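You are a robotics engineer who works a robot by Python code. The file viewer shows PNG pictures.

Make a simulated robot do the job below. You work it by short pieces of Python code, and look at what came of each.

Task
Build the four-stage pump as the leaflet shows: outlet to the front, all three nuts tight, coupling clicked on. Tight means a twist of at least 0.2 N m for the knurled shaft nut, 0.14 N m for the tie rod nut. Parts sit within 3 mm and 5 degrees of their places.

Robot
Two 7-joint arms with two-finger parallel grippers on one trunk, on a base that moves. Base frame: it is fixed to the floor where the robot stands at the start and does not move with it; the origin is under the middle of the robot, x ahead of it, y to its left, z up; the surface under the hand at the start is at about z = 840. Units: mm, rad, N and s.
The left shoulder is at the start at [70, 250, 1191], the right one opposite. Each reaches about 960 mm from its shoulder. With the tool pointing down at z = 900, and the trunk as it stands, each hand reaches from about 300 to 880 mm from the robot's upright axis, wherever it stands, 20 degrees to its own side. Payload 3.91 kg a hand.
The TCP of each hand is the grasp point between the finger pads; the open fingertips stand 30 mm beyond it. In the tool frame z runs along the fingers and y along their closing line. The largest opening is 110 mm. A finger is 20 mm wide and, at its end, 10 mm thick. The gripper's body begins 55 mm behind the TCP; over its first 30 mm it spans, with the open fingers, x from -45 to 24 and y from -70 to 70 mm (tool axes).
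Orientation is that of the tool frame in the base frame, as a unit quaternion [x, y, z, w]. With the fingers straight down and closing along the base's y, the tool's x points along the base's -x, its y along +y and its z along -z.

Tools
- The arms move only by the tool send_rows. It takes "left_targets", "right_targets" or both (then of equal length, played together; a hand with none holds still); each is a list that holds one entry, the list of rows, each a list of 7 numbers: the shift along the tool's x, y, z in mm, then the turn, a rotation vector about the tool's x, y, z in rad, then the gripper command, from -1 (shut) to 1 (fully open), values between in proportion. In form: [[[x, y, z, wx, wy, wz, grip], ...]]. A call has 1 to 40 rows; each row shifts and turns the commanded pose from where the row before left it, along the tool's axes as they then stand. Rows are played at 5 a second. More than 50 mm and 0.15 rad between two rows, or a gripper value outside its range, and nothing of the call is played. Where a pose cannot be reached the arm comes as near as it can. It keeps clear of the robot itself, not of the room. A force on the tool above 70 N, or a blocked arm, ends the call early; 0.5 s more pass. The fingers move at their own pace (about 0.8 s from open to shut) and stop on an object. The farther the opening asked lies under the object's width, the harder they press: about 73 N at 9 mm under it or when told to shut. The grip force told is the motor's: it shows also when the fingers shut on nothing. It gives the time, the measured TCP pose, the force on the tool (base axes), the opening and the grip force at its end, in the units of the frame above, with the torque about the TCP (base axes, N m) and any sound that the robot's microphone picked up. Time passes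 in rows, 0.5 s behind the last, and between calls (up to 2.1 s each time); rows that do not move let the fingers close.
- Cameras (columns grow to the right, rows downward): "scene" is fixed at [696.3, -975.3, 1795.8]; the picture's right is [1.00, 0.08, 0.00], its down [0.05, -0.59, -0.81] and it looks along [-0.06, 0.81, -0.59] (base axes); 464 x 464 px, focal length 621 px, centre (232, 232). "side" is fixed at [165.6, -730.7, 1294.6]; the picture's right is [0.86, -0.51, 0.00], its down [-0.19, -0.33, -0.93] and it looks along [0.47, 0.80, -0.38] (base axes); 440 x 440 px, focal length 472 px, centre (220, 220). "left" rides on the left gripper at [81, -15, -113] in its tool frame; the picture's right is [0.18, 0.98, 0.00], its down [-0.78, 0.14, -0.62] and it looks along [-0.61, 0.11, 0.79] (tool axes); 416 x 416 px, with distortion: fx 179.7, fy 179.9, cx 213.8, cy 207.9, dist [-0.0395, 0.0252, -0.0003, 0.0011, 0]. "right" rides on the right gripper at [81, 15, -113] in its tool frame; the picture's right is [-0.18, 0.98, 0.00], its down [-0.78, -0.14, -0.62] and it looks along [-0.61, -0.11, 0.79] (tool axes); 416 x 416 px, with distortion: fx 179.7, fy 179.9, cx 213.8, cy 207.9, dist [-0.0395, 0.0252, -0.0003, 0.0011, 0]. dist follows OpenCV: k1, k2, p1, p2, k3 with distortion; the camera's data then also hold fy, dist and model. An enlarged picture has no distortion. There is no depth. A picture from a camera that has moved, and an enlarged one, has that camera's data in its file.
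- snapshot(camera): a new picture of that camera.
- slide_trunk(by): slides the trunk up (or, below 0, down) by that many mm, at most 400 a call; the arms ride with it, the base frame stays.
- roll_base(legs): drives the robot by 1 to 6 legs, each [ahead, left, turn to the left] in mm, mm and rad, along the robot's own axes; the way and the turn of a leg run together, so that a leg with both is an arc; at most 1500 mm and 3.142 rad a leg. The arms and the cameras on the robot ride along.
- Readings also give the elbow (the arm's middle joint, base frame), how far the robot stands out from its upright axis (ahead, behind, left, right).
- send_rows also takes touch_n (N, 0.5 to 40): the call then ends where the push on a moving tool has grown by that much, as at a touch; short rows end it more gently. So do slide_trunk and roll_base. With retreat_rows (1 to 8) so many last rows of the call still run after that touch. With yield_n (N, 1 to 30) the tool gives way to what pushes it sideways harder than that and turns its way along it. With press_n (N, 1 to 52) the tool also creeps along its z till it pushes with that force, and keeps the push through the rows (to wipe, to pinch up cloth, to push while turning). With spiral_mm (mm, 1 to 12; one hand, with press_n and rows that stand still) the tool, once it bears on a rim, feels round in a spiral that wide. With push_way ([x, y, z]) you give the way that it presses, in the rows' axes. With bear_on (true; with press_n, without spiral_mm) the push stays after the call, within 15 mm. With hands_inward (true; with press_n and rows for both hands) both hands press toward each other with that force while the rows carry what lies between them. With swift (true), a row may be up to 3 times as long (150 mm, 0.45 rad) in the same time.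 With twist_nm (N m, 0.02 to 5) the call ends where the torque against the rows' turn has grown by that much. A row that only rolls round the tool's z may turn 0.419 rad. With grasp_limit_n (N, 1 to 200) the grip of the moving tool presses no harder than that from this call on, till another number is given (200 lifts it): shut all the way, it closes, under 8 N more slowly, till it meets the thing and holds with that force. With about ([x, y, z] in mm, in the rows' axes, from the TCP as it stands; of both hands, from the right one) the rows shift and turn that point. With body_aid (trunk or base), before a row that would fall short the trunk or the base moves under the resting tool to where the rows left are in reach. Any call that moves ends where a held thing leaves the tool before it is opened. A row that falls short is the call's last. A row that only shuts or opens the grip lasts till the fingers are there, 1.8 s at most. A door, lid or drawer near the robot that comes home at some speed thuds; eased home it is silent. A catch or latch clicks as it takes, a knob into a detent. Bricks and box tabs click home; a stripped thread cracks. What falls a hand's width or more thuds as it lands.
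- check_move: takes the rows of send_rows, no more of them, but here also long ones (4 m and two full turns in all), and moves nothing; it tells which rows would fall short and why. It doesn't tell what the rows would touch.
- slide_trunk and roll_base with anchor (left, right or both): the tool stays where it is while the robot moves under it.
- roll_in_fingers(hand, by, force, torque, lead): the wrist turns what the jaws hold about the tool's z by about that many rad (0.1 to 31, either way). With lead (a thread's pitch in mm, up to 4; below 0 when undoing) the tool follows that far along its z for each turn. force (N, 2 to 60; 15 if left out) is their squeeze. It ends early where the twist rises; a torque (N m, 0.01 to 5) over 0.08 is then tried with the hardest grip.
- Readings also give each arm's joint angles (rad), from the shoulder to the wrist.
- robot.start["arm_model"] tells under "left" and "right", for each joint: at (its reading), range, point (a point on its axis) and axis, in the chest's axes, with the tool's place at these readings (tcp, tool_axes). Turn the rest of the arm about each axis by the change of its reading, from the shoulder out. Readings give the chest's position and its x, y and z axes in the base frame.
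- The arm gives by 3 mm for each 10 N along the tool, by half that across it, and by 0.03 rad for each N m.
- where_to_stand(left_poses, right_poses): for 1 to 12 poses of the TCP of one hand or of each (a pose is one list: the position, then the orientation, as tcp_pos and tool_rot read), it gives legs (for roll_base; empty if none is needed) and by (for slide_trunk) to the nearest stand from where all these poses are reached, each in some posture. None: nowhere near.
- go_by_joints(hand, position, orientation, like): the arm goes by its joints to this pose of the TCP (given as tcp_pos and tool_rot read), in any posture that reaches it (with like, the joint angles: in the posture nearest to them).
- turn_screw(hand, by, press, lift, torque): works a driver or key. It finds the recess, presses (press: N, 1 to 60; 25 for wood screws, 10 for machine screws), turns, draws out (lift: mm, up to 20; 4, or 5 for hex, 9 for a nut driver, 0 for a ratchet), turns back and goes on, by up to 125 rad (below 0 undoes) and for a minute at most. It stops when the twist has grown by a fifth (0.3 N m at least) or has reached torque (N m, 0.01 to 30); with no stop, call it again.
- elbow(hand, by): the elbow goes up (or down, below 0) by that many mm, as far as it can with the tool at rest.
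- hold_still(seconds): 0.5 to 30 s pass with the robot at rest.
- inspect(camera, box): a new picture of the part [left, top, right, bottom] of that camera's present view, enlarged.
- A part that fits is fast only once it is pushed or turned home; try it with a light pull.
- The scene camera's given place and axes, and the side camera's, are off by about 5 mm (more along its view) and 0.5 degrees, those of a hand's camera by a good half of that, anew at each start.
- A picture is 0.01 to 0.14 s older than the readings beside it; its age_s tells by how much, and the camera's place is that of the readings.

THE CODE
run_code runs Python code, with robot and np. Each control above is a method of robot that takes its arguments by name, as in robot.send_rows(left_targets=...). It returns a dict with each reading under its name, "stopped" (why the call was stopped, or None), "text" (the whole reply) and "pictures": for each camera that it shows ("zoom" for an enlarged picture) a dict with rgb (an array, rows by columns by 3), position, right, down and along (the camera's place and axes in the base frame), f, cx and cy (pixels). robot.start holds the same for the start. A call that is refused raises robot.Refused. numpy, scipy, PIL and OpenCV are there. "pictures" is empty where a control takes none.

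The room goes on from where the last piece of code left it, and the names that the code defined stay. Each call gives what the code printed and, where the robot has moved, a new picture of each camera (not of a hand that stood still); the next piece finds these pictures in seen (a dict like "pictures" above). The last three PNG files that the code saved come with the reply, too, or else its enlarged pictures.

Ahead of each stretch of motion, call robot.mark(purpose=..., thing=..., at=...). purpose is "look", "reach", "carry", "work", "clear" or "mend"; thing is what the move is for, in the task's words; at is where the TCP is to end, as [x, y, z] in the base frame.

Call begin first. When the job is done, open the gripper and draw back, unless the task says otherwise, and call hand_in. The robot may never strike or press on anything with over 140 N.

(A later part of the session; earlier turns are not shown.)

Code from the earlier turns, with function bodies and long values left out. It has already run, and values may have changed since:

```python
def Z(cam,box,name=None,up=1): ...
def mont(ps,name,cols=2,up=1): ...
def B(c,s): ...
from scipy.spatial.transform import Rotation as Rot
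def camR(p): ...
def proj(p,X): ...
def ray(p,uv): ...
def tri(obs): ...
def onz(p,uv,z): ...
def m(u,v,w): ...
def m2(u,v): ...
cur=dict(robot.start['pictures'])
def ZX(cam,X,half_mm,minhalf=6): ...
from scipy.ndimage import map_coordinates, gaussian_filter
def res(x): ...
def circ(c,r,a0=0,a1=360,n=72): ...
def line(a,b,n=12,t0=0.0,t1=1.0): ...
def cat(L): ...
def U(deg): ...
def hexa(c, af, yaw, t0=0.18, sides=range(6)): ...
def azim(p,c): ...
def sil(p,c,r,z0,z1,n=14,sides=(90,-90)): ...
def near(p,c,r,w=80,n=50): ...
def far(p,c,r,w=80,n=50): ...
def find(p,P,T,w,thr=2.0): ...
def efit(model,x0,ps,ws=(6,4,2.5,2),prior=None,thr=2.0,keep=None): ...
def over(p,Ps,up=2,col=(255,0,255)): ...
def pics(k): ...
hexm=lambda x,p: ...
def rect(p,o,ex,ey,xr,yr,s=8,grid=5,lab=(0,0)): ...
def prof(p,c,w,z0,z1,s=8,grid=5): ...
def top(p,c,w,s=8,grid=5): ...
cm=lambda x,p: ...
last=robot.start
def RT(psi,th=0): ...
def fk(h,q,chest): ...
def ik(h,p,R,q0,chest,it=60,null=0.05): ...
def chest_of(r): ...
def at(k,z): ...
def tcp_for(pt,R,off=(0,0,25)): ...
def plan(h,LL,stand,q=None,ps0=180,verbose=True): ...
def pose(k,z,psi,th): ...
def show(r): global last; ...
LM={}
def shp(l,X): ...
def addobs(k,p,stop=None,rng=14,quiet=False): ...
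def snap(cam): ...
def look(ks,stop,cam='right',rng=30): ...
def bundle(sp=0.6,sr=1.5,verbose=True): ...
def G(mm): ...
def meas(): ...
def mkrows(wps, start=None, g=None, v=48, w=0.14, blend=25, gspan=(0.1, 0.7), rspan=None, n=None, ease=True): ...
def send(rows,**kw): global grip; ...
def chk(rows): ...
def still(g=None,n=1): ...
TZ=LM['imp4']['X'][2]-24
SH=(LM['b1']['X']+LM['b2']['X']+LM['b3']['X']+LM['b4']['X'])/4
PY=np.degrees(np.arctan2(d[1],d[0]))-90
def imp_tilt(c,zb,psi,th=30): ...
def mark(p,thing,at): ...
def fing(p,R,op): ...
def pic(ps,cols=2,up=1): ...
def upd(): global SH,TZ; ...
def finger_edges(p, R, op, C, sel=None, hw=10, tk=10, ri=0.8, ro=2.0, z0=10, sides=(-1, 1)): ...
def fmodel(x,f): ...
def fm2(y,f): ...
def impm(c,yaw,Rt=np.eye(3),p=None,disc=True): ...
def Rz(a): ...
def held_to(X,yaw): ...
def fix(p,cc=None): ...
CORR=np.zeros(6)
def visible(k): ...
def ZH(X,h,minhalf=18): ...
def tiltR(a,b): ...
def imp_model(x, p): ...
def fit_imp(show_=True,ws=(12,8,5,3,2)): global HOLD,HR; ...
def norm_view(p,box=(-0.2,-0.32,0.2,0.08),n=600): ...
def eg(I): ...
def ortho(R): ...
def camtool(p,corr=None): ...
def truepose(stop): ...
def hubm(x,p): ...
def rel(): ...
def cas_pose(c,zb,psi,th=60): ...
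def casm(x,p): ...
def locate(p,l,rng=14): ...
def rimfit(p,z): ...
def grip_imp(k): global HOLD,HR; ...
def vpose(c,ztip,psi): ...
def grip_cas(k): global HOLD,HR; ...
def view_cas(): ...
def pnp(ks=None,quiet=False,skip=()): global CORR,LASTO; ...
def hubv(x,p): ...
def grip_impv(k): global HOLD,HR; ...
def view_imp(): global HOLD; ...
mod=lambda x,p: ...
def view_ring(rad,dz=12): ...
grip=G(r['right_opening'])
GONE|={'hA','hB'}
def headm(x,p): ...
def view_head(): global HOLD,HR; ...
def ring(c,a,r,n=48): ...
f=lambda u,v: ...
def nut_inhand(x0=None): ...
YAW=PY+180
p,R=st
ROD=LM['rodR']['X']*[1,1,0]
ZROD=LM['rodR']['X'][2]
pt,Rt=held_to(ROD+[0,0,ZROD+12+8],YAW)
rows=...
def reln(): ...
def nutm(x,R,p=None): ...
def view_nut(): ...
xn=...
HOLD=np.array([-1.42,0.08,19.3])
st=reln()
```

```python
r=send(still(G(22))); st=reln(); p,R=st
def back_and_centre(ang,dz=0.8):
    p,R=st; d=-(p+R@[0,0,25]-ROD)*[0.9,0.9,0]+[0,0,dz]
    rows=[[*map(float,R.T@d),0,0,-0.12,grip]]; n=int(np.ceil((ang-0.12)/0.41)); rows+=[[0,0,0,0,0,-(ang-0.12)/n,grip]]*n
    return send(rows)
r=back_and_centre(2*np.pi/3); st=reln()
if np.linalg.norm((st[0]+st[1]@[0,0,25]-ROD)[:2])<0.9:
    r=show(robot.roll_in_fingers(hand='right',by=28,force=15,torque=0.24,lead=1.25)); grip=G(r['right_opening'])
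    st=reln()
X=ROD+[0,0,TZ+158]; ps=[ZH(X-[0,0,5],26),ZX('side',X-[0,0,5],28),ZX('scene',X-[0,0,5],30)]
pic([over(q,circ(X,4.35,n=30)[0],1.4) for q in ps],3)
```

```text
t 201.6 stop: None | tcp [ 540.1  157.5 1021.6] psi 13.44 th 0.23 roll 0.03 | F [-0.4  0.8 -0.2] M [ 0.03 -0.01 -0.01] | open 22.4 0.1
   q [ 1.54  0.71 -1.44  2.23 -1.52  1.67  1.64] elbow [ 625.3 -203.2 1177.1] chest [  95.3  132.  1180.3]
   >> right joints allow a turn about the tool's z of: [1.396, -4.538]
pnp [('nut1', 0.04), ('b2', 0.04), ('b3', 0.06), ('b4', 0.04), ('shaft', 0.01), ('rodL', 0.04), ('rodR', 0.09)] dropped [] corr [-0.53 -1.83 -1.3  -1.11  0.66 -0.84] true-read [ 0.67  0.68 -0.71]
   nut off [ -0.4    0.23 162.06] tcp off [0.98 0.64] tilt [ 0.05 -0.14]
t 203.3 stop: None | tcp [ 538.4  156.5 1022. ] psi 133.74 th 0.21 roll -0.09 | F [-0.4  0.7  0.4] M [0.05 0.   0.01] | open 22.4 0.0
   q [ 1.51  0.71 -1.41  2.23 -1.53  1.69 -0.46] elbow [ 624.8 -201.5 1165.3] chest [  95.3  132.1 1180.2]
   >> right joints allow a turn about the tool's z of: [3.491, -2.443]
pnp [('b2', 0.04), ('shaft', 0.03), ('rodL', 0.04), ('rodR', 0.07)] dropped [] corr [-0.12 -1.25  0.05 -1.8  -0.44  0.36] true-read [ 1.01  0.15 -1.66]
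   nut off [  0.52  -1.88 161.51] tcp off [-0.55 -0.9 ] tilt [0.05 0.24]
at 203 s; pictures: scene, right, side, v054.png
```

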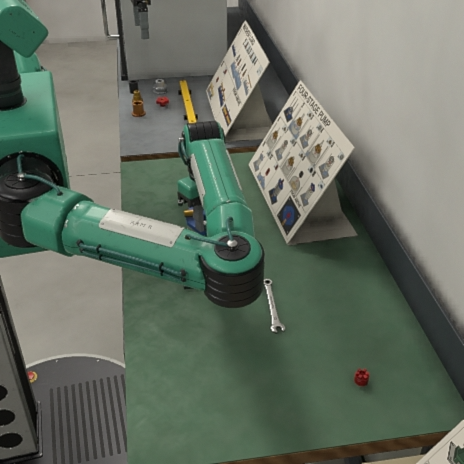

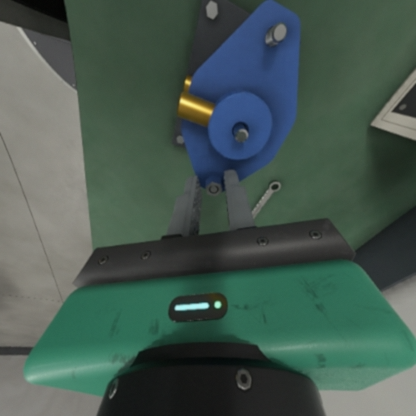

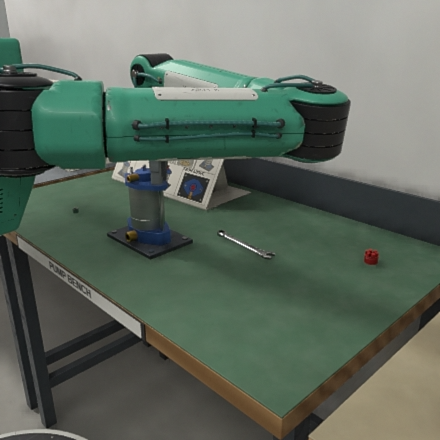

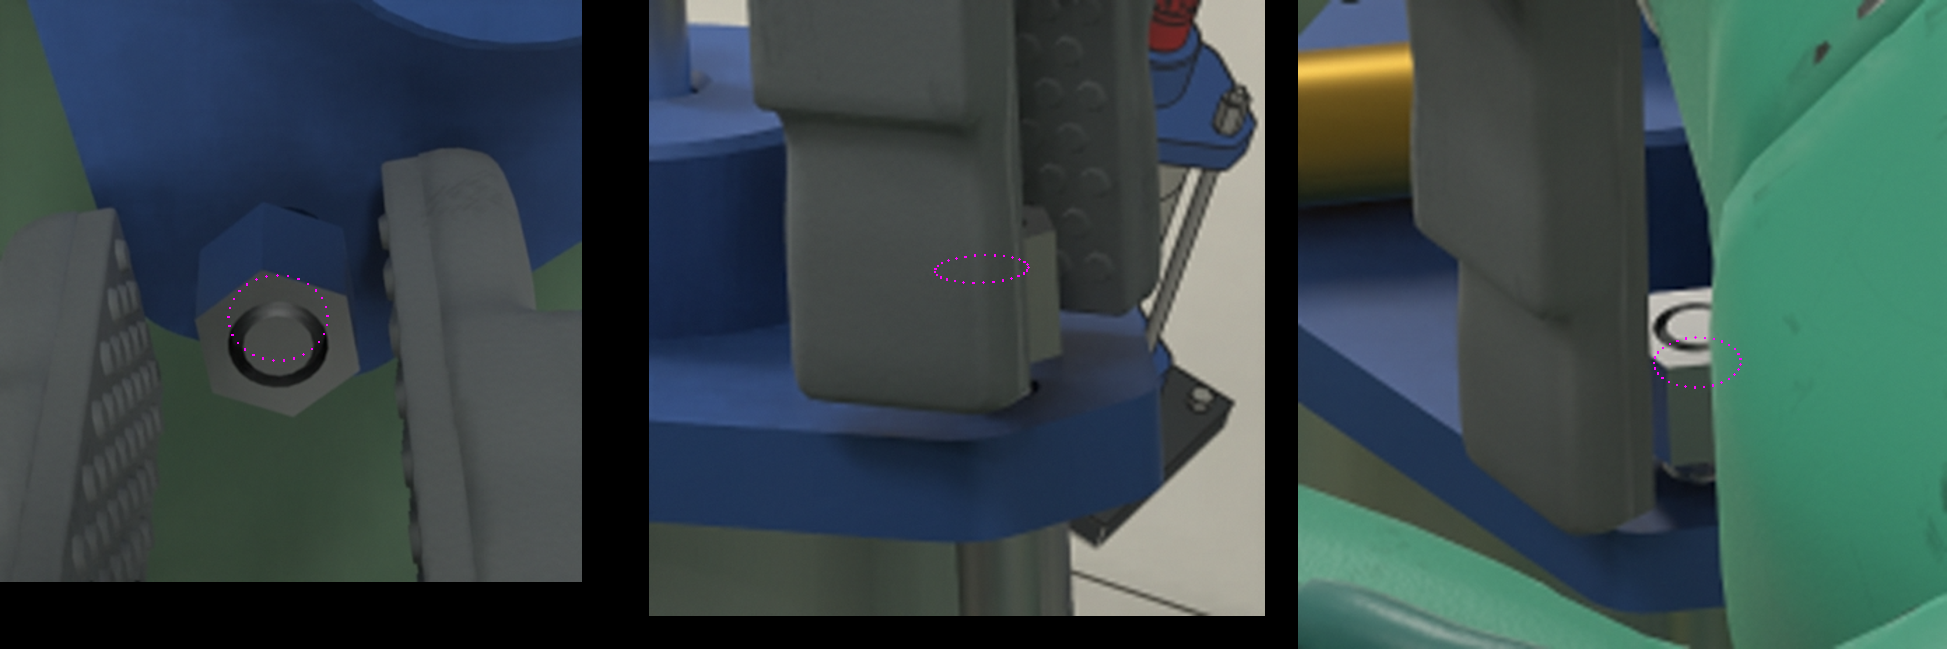

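```python
p,R=st
r=send([[*map(float,R.T@[0.4,0.65,1.2]),0,0,0,grip]]); st=reln()
r=show(robot.roll_in_fingers(hand='right',by=28,force=15,torque=0.24,lead=1.25)); grip=G(r['right_opening'])
st=reln()
def view_seat():
    X=ROD+[0,0,TZ+158]; ps=[ZH(X-[0,0,5],26),ZX('side',X-[0,0,5],28),ZX('scene',X-[0,0,5],30)]
    pic([over(q,circ(X,4.35,n=30)[0],1.4) for q in ps],3); return ps
ps=view_seat()
```

```text
t 203.7 stop: None | tcp [ 539.2  156.9 1021.5] psi 133.59 th 0.36 roll -0.03 | F [-0.1  0.2 -0.3] M [-0.03 -0.02  0.02] | open 22.4 0.1
   q [ 1.51  0.71 -1.41  2.23 -1.53  1.7  -0.46] elbow [ 624.8 -201.5 1165.3] chest [  95.4  132.  1180.2]
   >> right joints allow a turn about the tool's z of: [3.491, -2.443]
pnp [('b2', 0.01), ('shaft', 0.05), ('rodL', 0.02), ('rodR', 0.06)] dropped [] corr [ 0.23 -2.31  1.12  0.18  0.13 -0.49] true-read [ 0.96 -0.04  0.19]
   nut off [  1.26  -1.65 162.85] tcp off [ 0.2  -0.67] tilt [0.09 0.26]
t 267.0 stop: the twist at the wrist rose to the torque asked for | tcp [ 538.2  157.7 1018.6] psi 22.04 th -0.38 roll 0.16 | F [-0.2 -0.5  0.5] M [-0.01  0.01 -0.01] | open 21.0 0.1
   q [ 1.26  0.65 -1.14  2.23 -1.62  1.91  1.49] elbow [ 622.  -186.3 1091.6] chest [  95.1  132.1 1182.1]
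   >> fingers rolled: 23.946
   >> strokes: 11
   >> stopped: the twist at the wrist rose to the torque asked for
pnp [('nut1', 0.03), ('b2', 0.0), ('b3', 0.06), ('b4', 0.03), ('shaft', 0.03), ('rodL', 0.04), ('rodR', 0.06)] dropped [] corr [-0.23 -2.69 -0.42 -0.77 -0.78 -0.28] true-read [0.9  0.   0.04]
   nut off [ -2.16  -0.54 159.82] tcp off [-0.91  0.04] tilt [-0.21  0.36]
at 267 s; pictures: scene, right, side, v055.png
```

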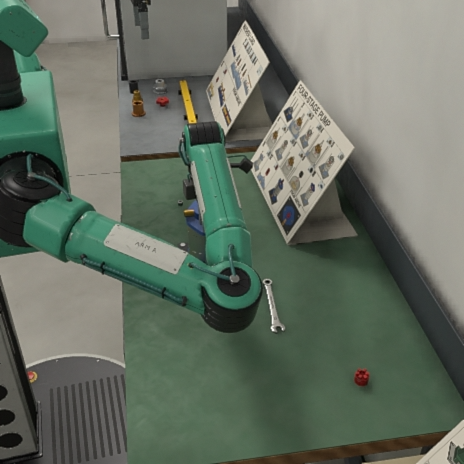

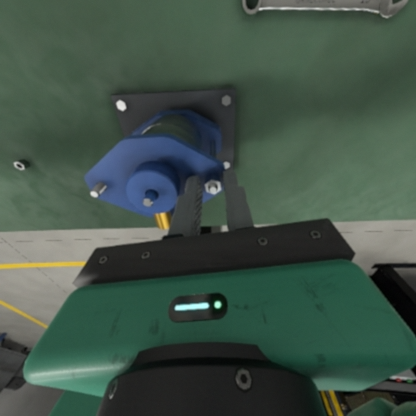

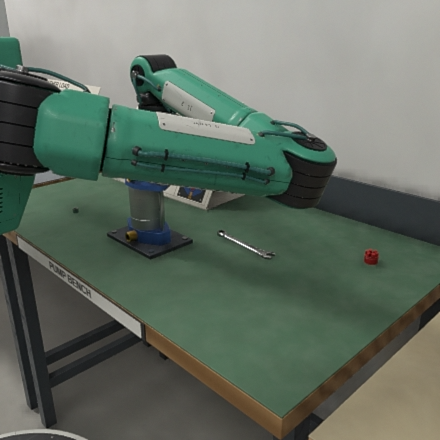

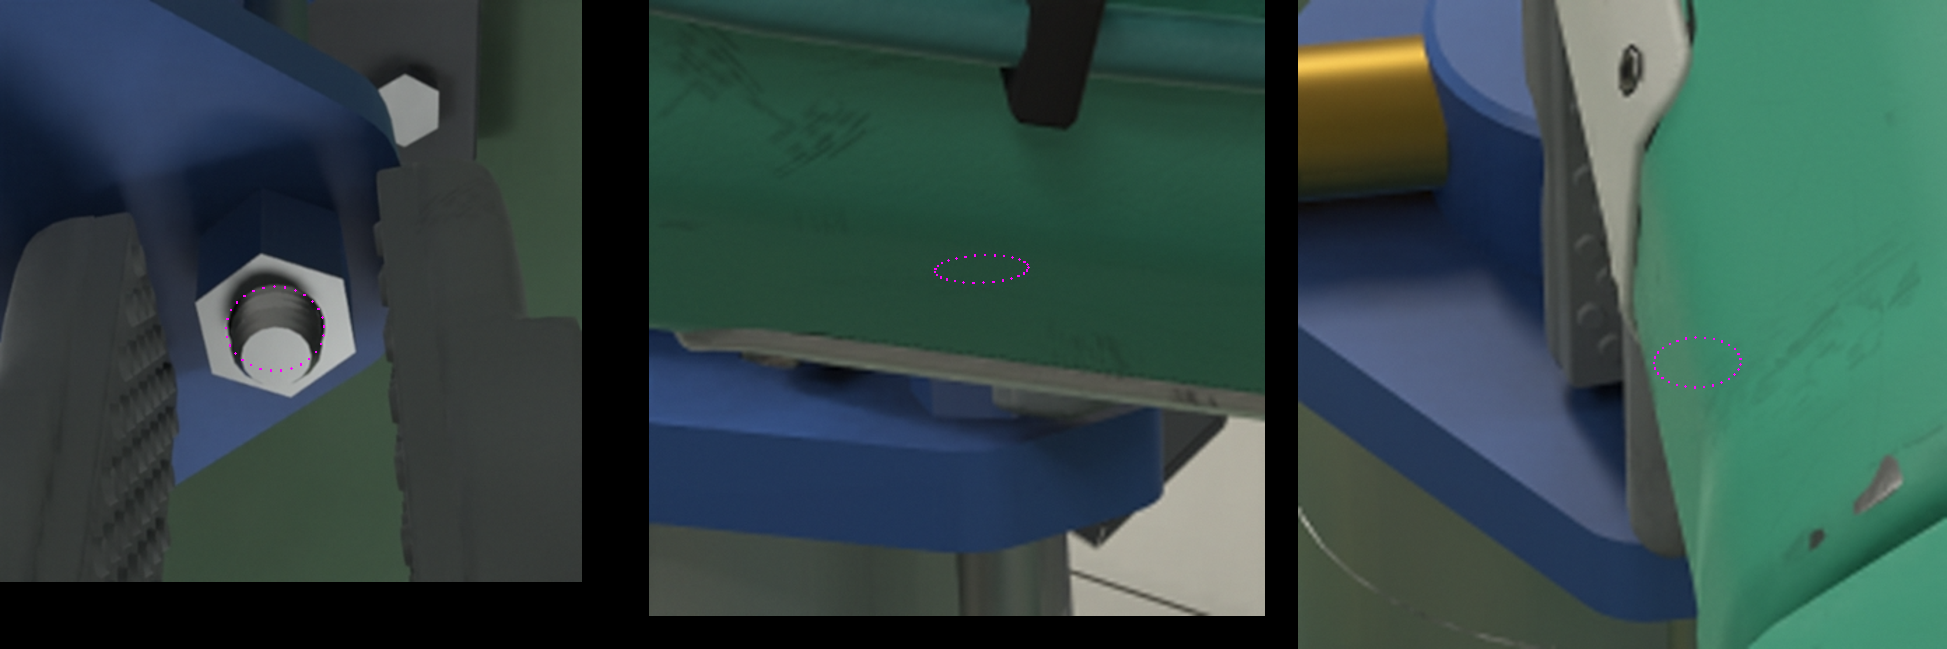

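```python
N1=LM['nut1']['X']; pg,Rg=vpose(N1,TZ+2.2,110); ch=chest_of(last); p,R=st
q0,e0,_,el0=ik('right',p+[0,0,60],R,last['right_joint angles'],ch,null=0.0); print(q0,e0,el0)
pa_=np.array([N1[0],N1[1],1060.])
q1,e1,mg,el1=ik('right',pa_,Rg,[1.9,-0.2,-1.9,1.5,-1.3,1.25,0.1],ch,null=0.0); print(q1,e1,mg,el1)
q2,e2,mg,el2=ik('right',pg,Rg,q1,ch,null=0.0); print(q2,e2,mg,el2)
for t in np.linspace(0,1,9):
    pp,RR,ax,pts=fk('right',q0+(q1-q0)*t,ch); print(pp.round(),pts[3].round(),np.degrees(np.arccos(-RR[2,2])).round(1))
rows=mkrows([(p+[0,0,60],R)],start=st,n=4); t=chk(rows)
```

```text
[ 1.36  0.61 -1.08  2.19 -1.49  1.98  1.52] 2.9351522980814944e-13 [ 630.37 -169.81 1121.96]
[ 1.96 -0.18 -1.77  1.53 -1.17  1.34  0.06] 1.9246625000416616e-13 0.2230016121120346 [ 553.21  127.99 1327.25]
[ 1.72 -0.27 -2.03  1.5  -1.37  1.09  0.11] 2.5430634457636107e-13 0.13594639215599685 [ 557.43  163.68 1228.7 ]
[ 539.  158. 1079.] [ 630. -170. 1122.] 0.1
[ 526.  204. 1083.] [ 640. -129. 1143.] 3.1
[ 511.  249. 1086.] [ 645.  -88. 1167.] 5.2
[ 494.  291. 1087.] [ 643.  -48. 1193.] 6.4
[ 476.  331. 1086.] [ 636.   -9. 1221.] 6.9
[ 459.  368. 1082.] [ 623.   28. 1250.] 6.5
[ 445.  403. 1076.] [ 605.   64. 1277.] 5.3
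[ 434.  436. 1068.] [ 582.   97. 1304.] 3.1
[ 428.  468. 1060.] [ 553.  128. 1327.] nan
check: every row is in reach
at 267 s; pictures: scene, side
```

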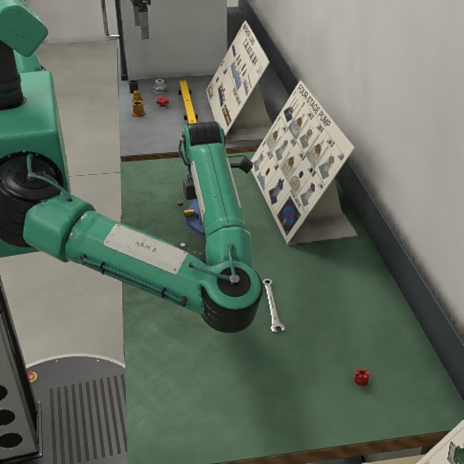

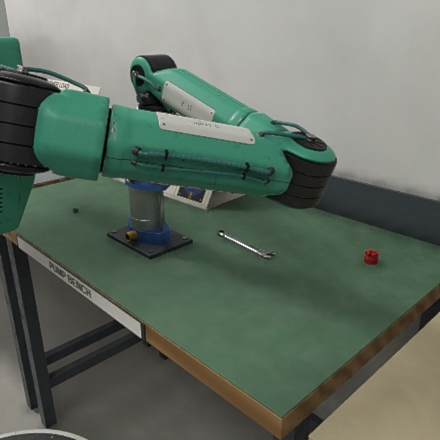

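```python
mark('clear','first tie rod nut',p+[0,0,80])
rows=mkrows([(p+[0,0,80],R)],start=st,n=4,g=G(30),gspan=(0.5,1))
if 'every row' in chk(rows):
    r=send(rows)
    mark('reach','second tie rod nut',pg)
    pa_=np.array([N1[0]+5,N1[1]-15,1095.]); q1,e1,mg,el1=ik('right',pa_,Rg,[2.0,-0.15,-1.8,1.55,-1.15,1.35,0.1],chest_of(last),null=0.0); print(q1,el1)
    r=show(robot.go_by_joints(hand='right',position=[float(a) for a in pa_],orientation=[float(a) for a in Rot.from_matrix(Rg).as_quat()],like=[float(a) for a in q1]))
    if r['stopped'] is None and r['right_elbow'][2]>1290:
        rows=mkrows([(pg+[-1,-0.5,70],Rg),(pg+[-1,-0.5,16],Rg)],v=42)
        if 'every row' in chk(rows):
            r=send(rows); st=pnp(); print(st[0]-pg)
            pic([over(q,fing(*st,30),1.3) for q in [ZH(N1,35),ZX('side',N1,40),ZX('side',SH+[0,0,TZ+135],70)]],3)
```

```text
check: every row is in reach
t 268.3 stop: None | tcp [ 537.5  158.8 1098.5] psi 22.01 th -0.22 roll -0.04 | F [-0.7  0.8 -0.2] M [0.   0.04 0.01] | open 29.8 0.1
   q [ 1.67  0.7  -1.37  2.2  -1.35  1.74  1.49] elbow [ 625.6 -196.7 1225.7] chest [  95.1  131.5 1187.7]
   >> right joints allow a turn about the tool's z of: [1.571, -4.538]
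[ 2.01 -0.13 -1.74  1.56 -1.12  1.36  0.04] [ 554.6   109.71 1353.  ]
t 270.8 stop: None | tcp [ 432.8  453.2 1095. ] psi 109.70 th -0.16 roll -0.03 | F [-0.5  0.8  0.1] M [0.01 0.01 0.  ] | open 29.8 0.1
   q [ 2.   -0.12 -1.73  1.58 -1.14  1.37  0.07] elbow [ 556.5  108.7 1351.6] chest [  95.5  133.3 1187.8]
check: every row is in reach
t 272.6 stop: None | tcp [427.9 468.5 886.2] psi 110.20 th 0.19 roll -0.13 | F [-0.6  0.6  0.1] M [-0.01  0.01  0.01] | open 29.8 0.1
   q [ 1.73 -0.25 -2.01  1.53 -1.38  1.1   0.13] elbow [ 561.   158.3 1241.1] chest [  94.6  133.3 1189.1]
   >> right joints allow a turn about the tool's z of: [2.967, -3.142]
pnp [('nut1', 0.01)] dropped [] corr [ 0.81 -2.43 -0.15  0.4   0.16  0.03] true-read [ 0.22 -0.15 -0.02]
[ 0.49  0.32 14.45]
at 273 s; pictures: scene, right, side, v056.png
```

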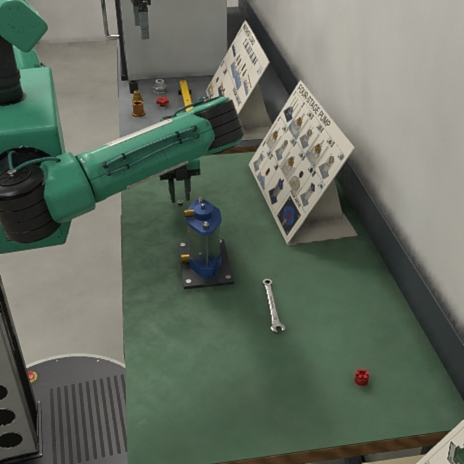

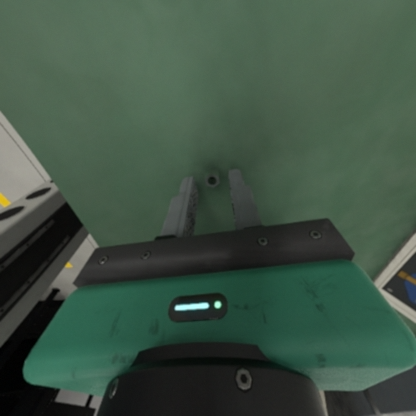

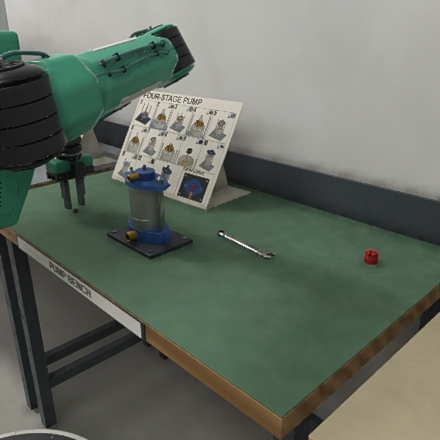

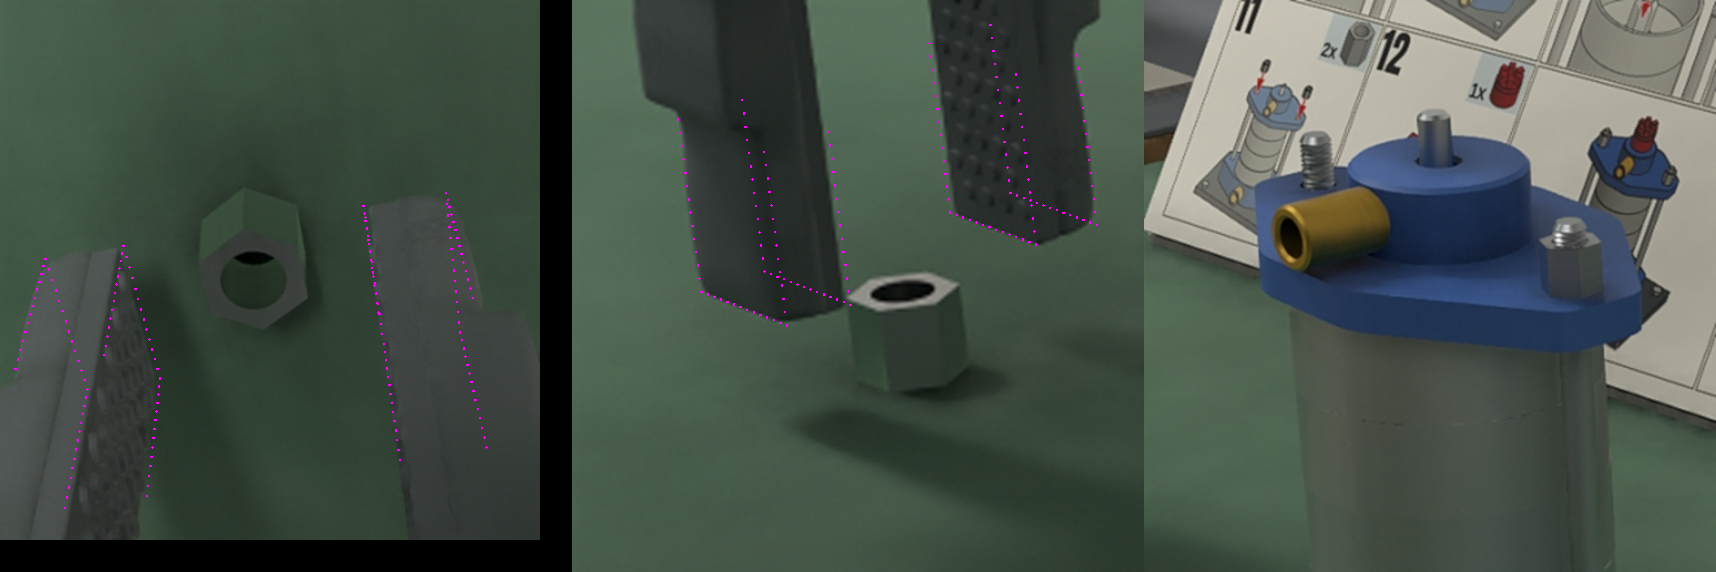

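```python
RL=LM['rodL']['X']*[1,1,0]; RR_=LM['rodR']['X']*[1,1,0]
A=[ZX(c,RR_+[0,0,TZ+153],22,minhalf=14) for c in('side','scene')]; B_=[ZX(c,RL+[0,0,TZ+153],22,minhalf=14) for c in('side','scene')]
def nut_height(rod,ps,z0=158,zs=(-0.8,0,0.8)):
    out=[]
    for y in range(0,60,10):
        for dz in zs:
            def mod(x,p):
                a=azim(p,rod+[0,0,TZ+158]); sd=[i for i in range(6) if np.cos(np.radians(y+60*i+30-a))>-0.75]
                return hexa(rod+[0,0,TZ+x[0]],13.05,x[1],sides=sd)
            x,e=efit(mod,[z0+dz,y],ps,ws=(4,2.5,2),thr=0.5)
            sc=0
            for p in ps:
                P,T=mod(x,p); uv=proj(fix(p),P); g=np.linalg.norm(np.stack(np.gradient(p['sm'],axis=(0,1))),axis=(0,3)); sc+=np.sqrt(map_coordinates(g,[uv[:,1]-.5,uv[:,0]-.5],order=1)).mean()
            out.append((round(sc,2),x,e))
    out.sort(key=lambda t:-t[0]); return out[0]
nr=nut_height(RR_,A); print(nr)
pic([over(q,hexa(RR_+[0,0,TZ+nr[1][0]],13.05,nr[1][1])[0],1.1) for q in A]+[over(q,np.r_[circ(RL+[0,0,TZ+146],4.5,n=30)[0],circ(RL+[0,0,TZ+150],4.5,n=30)[0]],1.1) for q in B_],2)
pic([ZX('side',SH+[0,0,TZ+105],85),ZX('scene',SH+[0,0,TZ+105],85)],2,1.8)
```

```text
(np.float64(10.63), array([157.65,  21.27]), 0.18)
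at 273 s; pictures: v057.png, v058.png
```

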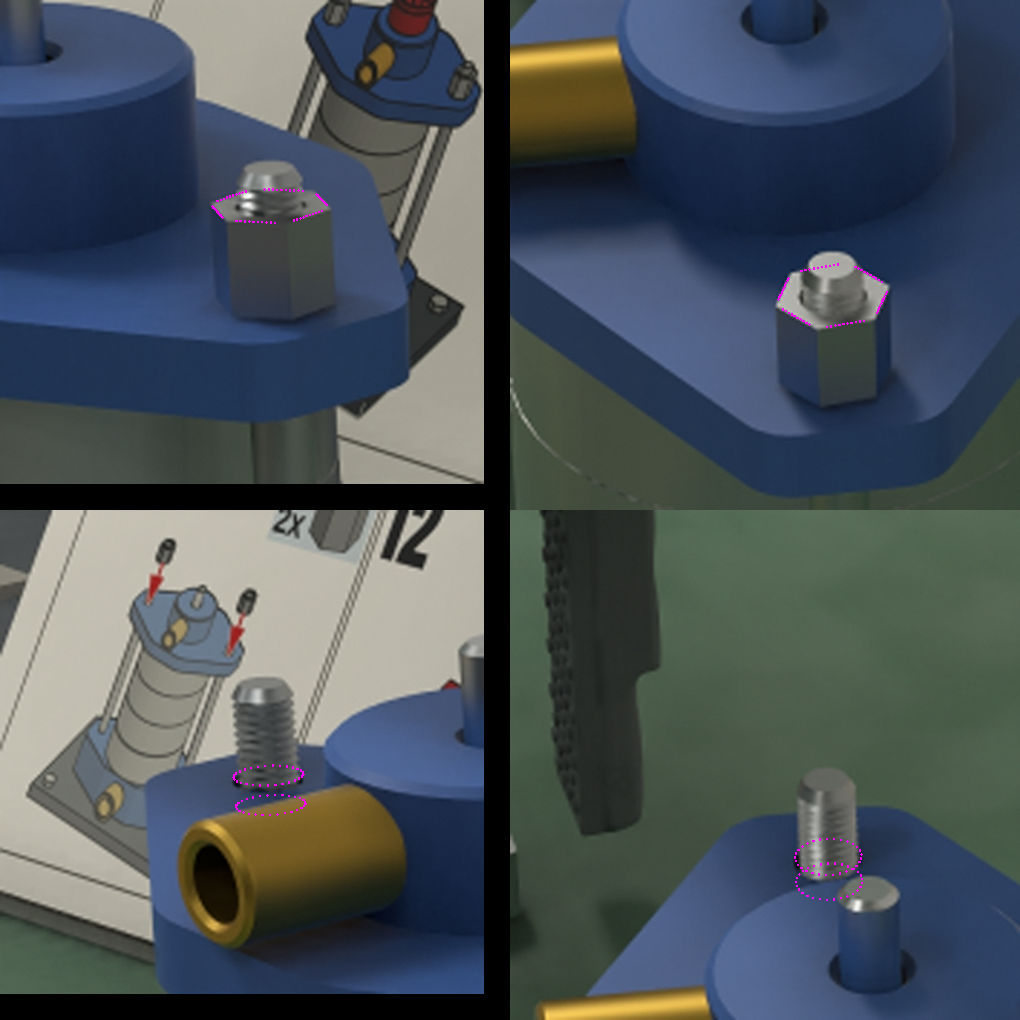

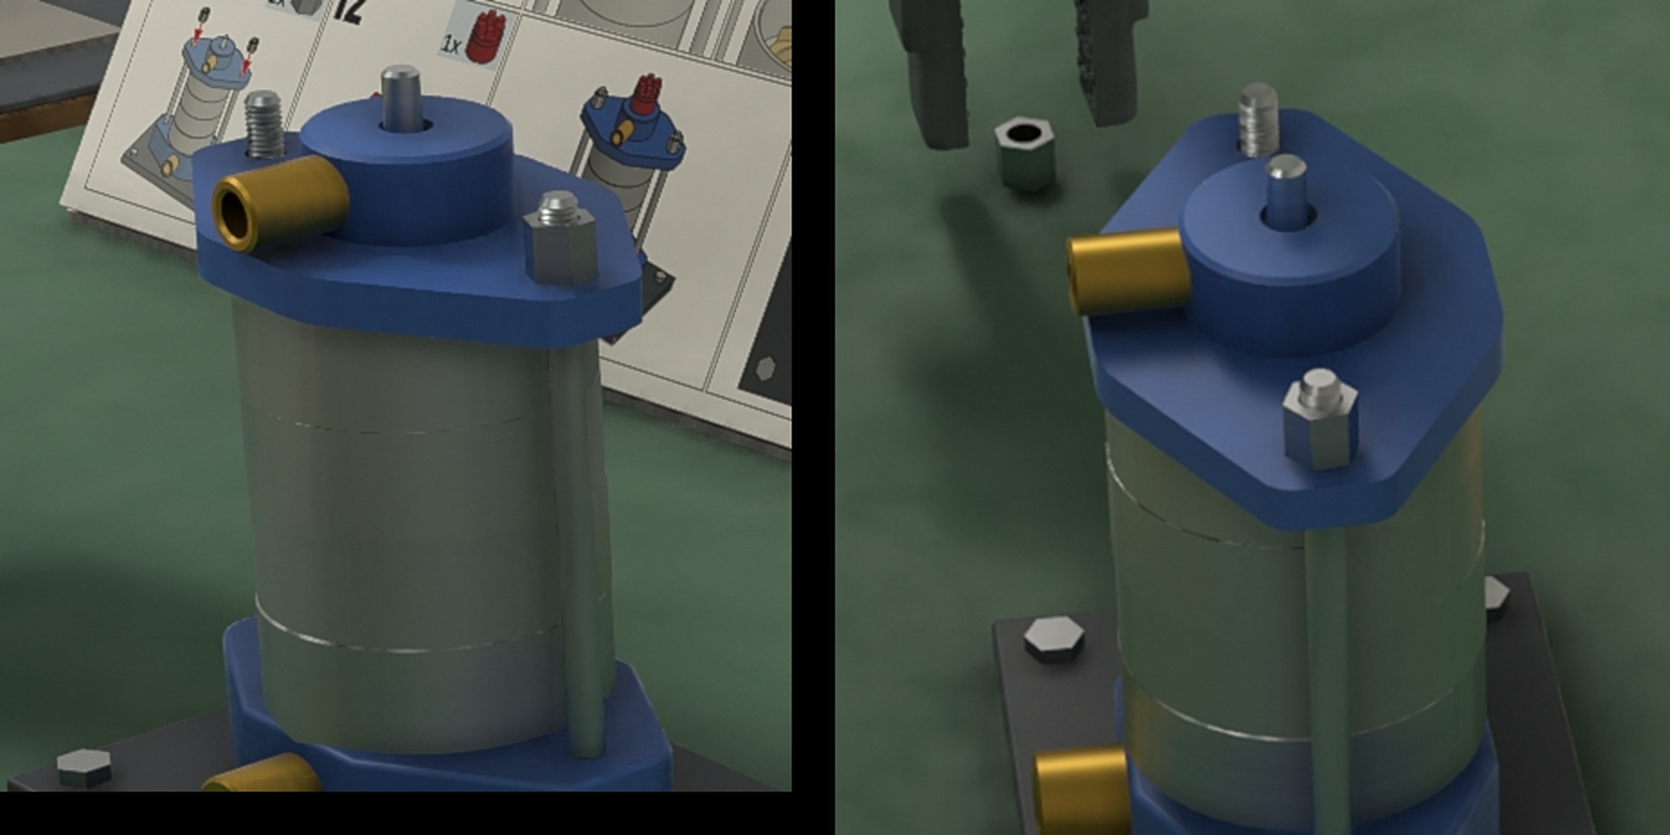

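```python
r=send(mkrows([(pg,Rg)],start=st,n=3,g=G(24))+still(-1),grasp_limit_n=25)
xn,e,im=nut_inhand(); GONE.add('nut1')
if e<0.5 and 11<last['right_opening']<14.5:
    HOLD=xn[:3]+[-0.28,-0.1,0.5]; st=camtool(cur['right'],CORR); p,R=st; ROD=RL; YAW=PY+180
    pt,Rt=held_to(ROD+[0,0,ZROD+12+9],YAW)
    mark('carry','second tie rod nut onto the left tie rod',pt-[0,0,20])
    rows=mkrows([(p+[0,0,60],R),(pt+[-28,68,14],Rz(-18)@Rt),(pt+[0,0,22],Rt),(pt,Rt)],start=st,blend=24,v=40)
    if 'every row' in chk(rows):
        r=send(rows); st=reln(); xn,e,im=nut_inhand(xn); ps=view_nut()
else: pic([im],1)
```

```text
t 275.0 stop: None | tcp [426.8 468.1 874.2] psi 110.20 th -0.09 roll 0.07 | F [ 0.6 -0.2 -0.1] M [-0.02 -0.04  0.01] | open 12.3 24.0
   q [ 1.71 -0.26 -2.03  1.52 -1.4   1.09  0.13] elbow [ 559.4  163.1 1231.9] chest [  94.6  133.3 1189.1]
   >> right joints allow a turn about the tool's z of: [2.967, -3.142]
nut in hand [ 1.05  0.1  21.83  0.07 -0.01 -0.72] 0.23
check: every row is in reach
t 278.4 stop: None | tcp [ 514.6  260.6 1043. ] psi 193.78 th -0.07 roll -0.35 | F [-0.4  0.6 -0.9] M [ 0.03 -0.01 -0.01] | open 12.3 23.4
   q [ 1.88  0.4  -1.76  2.05 -1.35  1.39 -1.43] elbow [ 628.7  -88.4 1301.6] chest [  95.6  132.8 1189.3]
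   >> right joints allow a turn about the tool's z of: [5.061, -1.571]
pnp [('b1', 0.05), ('b2', 0.05), ('b4', 0.09), ('shaft', 0.02), ('rodR', 0.07)] dropped [] corr [ 0.03 -2.45  1.12 -1.75 -1.35 -0.52] true-read [1.02 0.67 1.  ]
   nut off [ -0.26   2.39 182.14] tcp off [0.49 2.57] tilt [-0.22 -0.14]
nut in hand [ 0.9   0.05 22.    0.19 -0.09 -0.63] 0.23
at 278 s; pictures: scene, right, side, v059.png
```

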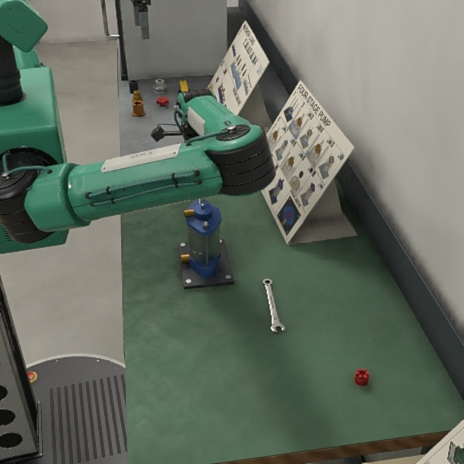

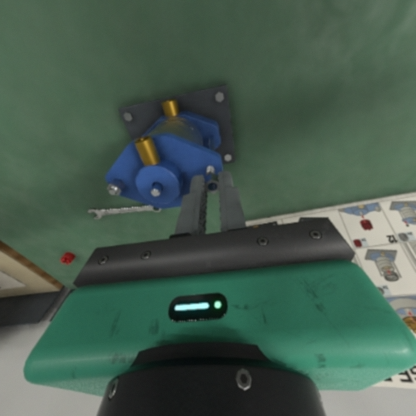

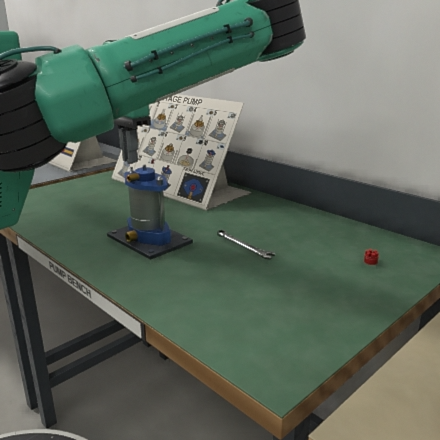

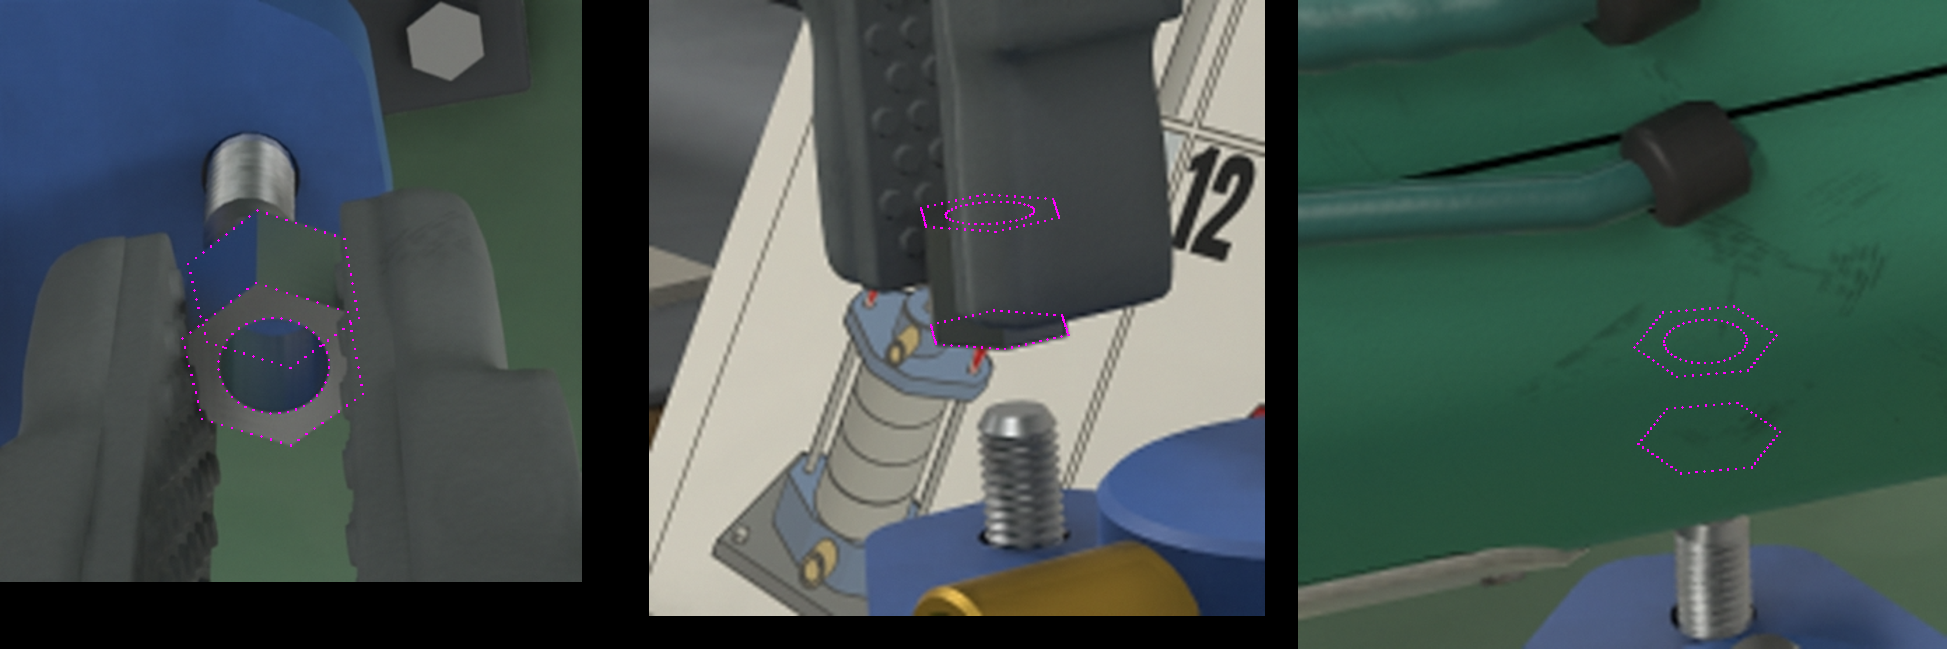

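```python
off=(st[0]+st[1]@HOLD-ROD)*[1,1,0]; aim=ROD+0.1*off
r=send(mkrows([held_to(aim+[0,0,TZ+179],YAW),held_to(aim+[0,0,TZ+157],YAW)],start=st,n=12,blend=0,ease=False),touch_n=6)
st=reln()
if (st[0]+st[1]@HOLD)[2]-TZ<164:
    mark('work','screw the second tie rod nut tight',ROD+[0,0,TZ+180])
    r=send([[0,0,0,0,0,np.pi/9,-1]]*9,press_n=3,twist_nm=0.15,about=[float(HOLD[0]),float(HOLD[1]),0]); st=reln()
ps=view_nut()
```

```text
t 281.1 stop: stopped in row 11 (right hand): the force on the tool changed by as much as was asked; the commanded pose now lies on the row's line, as far along as the tool got | tcp [ 515.1  258.5 1025.3] psi 193.78 th -0.27 roll 0.31 | F [ 0.   3.3 -1.3] M [ 0.09 -0.03  0.  ] | open 12.3 23.6
   q [ 1.86  0.41 -1.79  2.07 -1.39  1.35 -1.42] elbow [ 633.4  -86.6 1293.5] chest [  95.6  132.9 1188.9]
   >> right joints allow a turn about the tool's z of: [5.061, -1.571]
   >> stopped in row 11 (right hand): the force on the tool changed by as much as was asked; the commanded pose now lies on the row's line, as far along as the tool got
pnp [('b1', 0.02), ('b2', 0.03), ('b4', 0.07), ('shaft', 0.02), ('rodL', 0.04), ('rodR', 0.05)] dropped [] corr [-0.78 -1.84  0.   -2.35  1.27  0.89] true-read [ 0.75  0.07 -0.31]
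   nut off [ -0.04  -0.08 163.13] tcp off [0.71 0.13] tilt [ 0.36 -0.13]
t 283.4 stop: None | tcp [ 513.4  258.1 1024.2] psi 13.90 th 0.28 roll -0.43 | F [3.4 4.5 4.6] M [ 0.17 -0.02  0.01] | open 12.3 23.9
   q [ 2.    0.37 -1.94  2.08 -1.31  1.2   1.7 ] elbow [ 611.5  -81.3 1343.6] chest [  95.4  133.3 1189. ]
   >> right joints allow a turn about the tool's z of: [1.92, -4.712]
pnp [('b3', 0.04), ('b4', 0.05), ('shaft', 0.02), ('rodL', 0.03), ('rodR', 0.02)] dropped [] corr [-1.2  -1.23  0.32 -1.43  0.05 -0.85] true-read [ 0.9   0.1  -0.11]
   nut off [ -0.08  -0.03 162.23] tcp off [-0.82 -0.2 ] tilt [ 0.48 -0.19]
at 283 s; pictures: scene, right, side, v060.png
```

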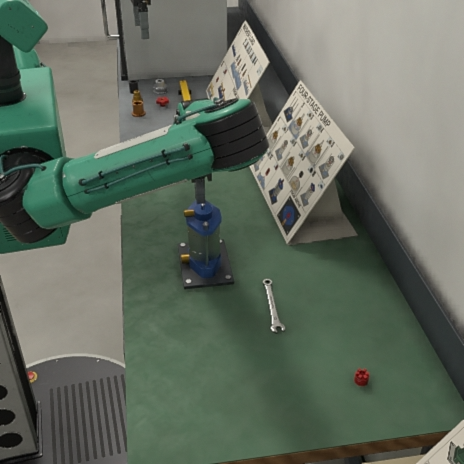

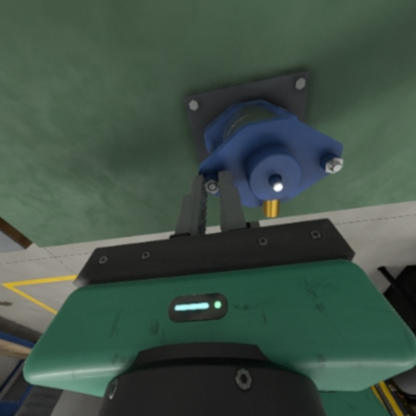

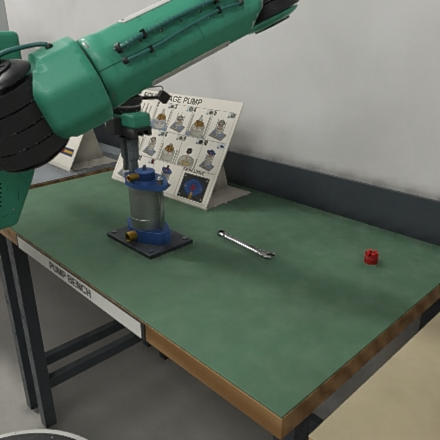

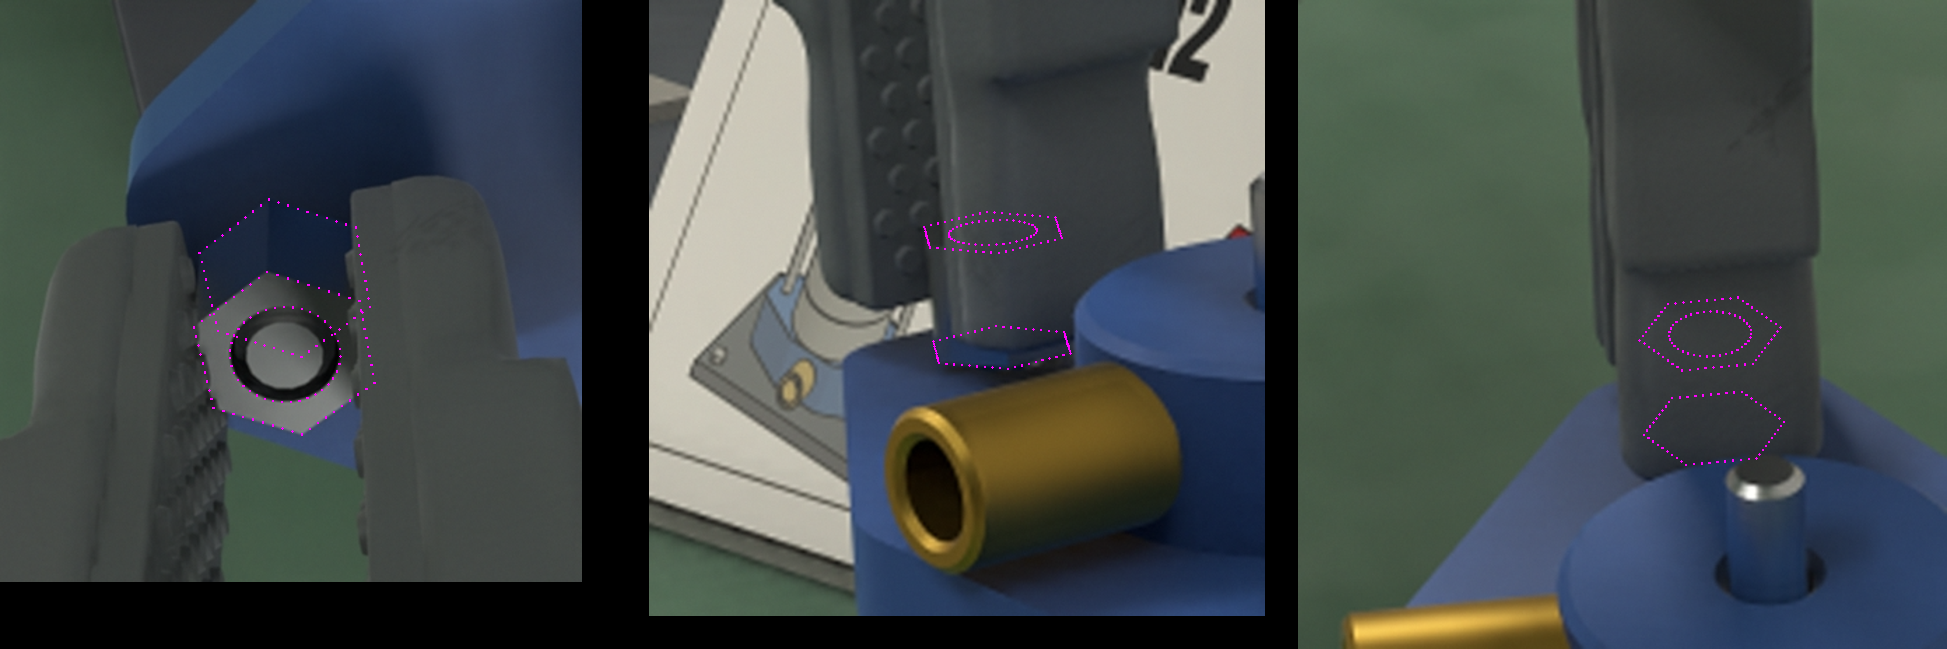

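```python
r=send(still(G(22))); st=reln()
def back_and_centre(ang,dz=0.8,gain=0.7):
    p,R=st; d=-(p+R@[0,0,25]-ROD)*[gain,gain,0]+[0,0,dz]
    rows=[[*map(float,R.T@d),0,0,-0.12,grip]]; n=int(np.ceil((ang-0.12)/0.41)); rows+=[[0,0,0,0,0,-(ang-0.12)/n,grip]]*n
    return send(rows)
dz=(TZ+162.2+20.8)-st[0][2]; print(dz)
r=back_and_centre(2*np.pi/3,dz=dz); st=reln()
if np.linalg.norm((st[0]+st[1]@[0,0,25]-ROD)[:2])<1.3:
    r=show(robot.roll_in_fingers(hand='right',by=18.85,force=15,torque=0.08,lead=1.25)); grip=G(r['right_opening'])
    st=reln()
ps=view_seat()
```

```text
t 285.0 stop: None | tcp [ 513.1  256.7 1024.5] psi 13.78 th 0.28 roll -0.43 | F [-0.3 -0.4  0. ] M [0.   0.02 0.01] | open 22.2 0.0
   q [ 2.    0.37 -1.94  2.08 -1.31  1.2   1.7 ] elbow [ 611.5  -81.3 1343.6] chest [  95.3  132.3 1188.9]
   >> right joints allow a turn about the tool's z of: [1.92, -4.712]
pnp [('b3', 0.06), ('b4', 0.05), ('shaft', 0.03), ('rodL', 0.04), ('rodR', 0.04)] dropped [] corr [-0.35 -2.38 -0.35 -0.56 -0.11  1.09] true-read [ 0.81  0.5  -0.06]
   nut off [ -0.48  -1.06 162.59] tcp off [-1.21 -1.23] tilt [ 0.4  -0.17]
-1.9092122660460973
t 286.6 stop: None | tcp [ 514.1  257.  1020. ] psi 133.95 th -0.06 roll 0.15 | F [ 0.8  1.  -0.7] M [ 0.01  0.02 -0.01] | open 22.2 0.0
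   q [ 1.86  0.41 -1.8   2.07 -1.4   1.34 -0.37] elbow [ 631.   -88.  1293.6] chest [  96.3  132.8 1188.2]
   >> right joints allow a turn about the tool's z of: [4.014, -2.618]
pnp [('b1', 0.03), ('b4', 0.03), ('rodL', 0.04)] dropped [] corr [ 0.98 -3.04 -0.08 -0.89  1.07  0.24] true-read [0.45 0.35 0.52]
   nut off [ -1.13  -0.64 158.66] tcp off [-0.58 -1.18] tilt [ 0.17 -0.15]
at 287 s; pictures: scene, right, side, v061.png
```

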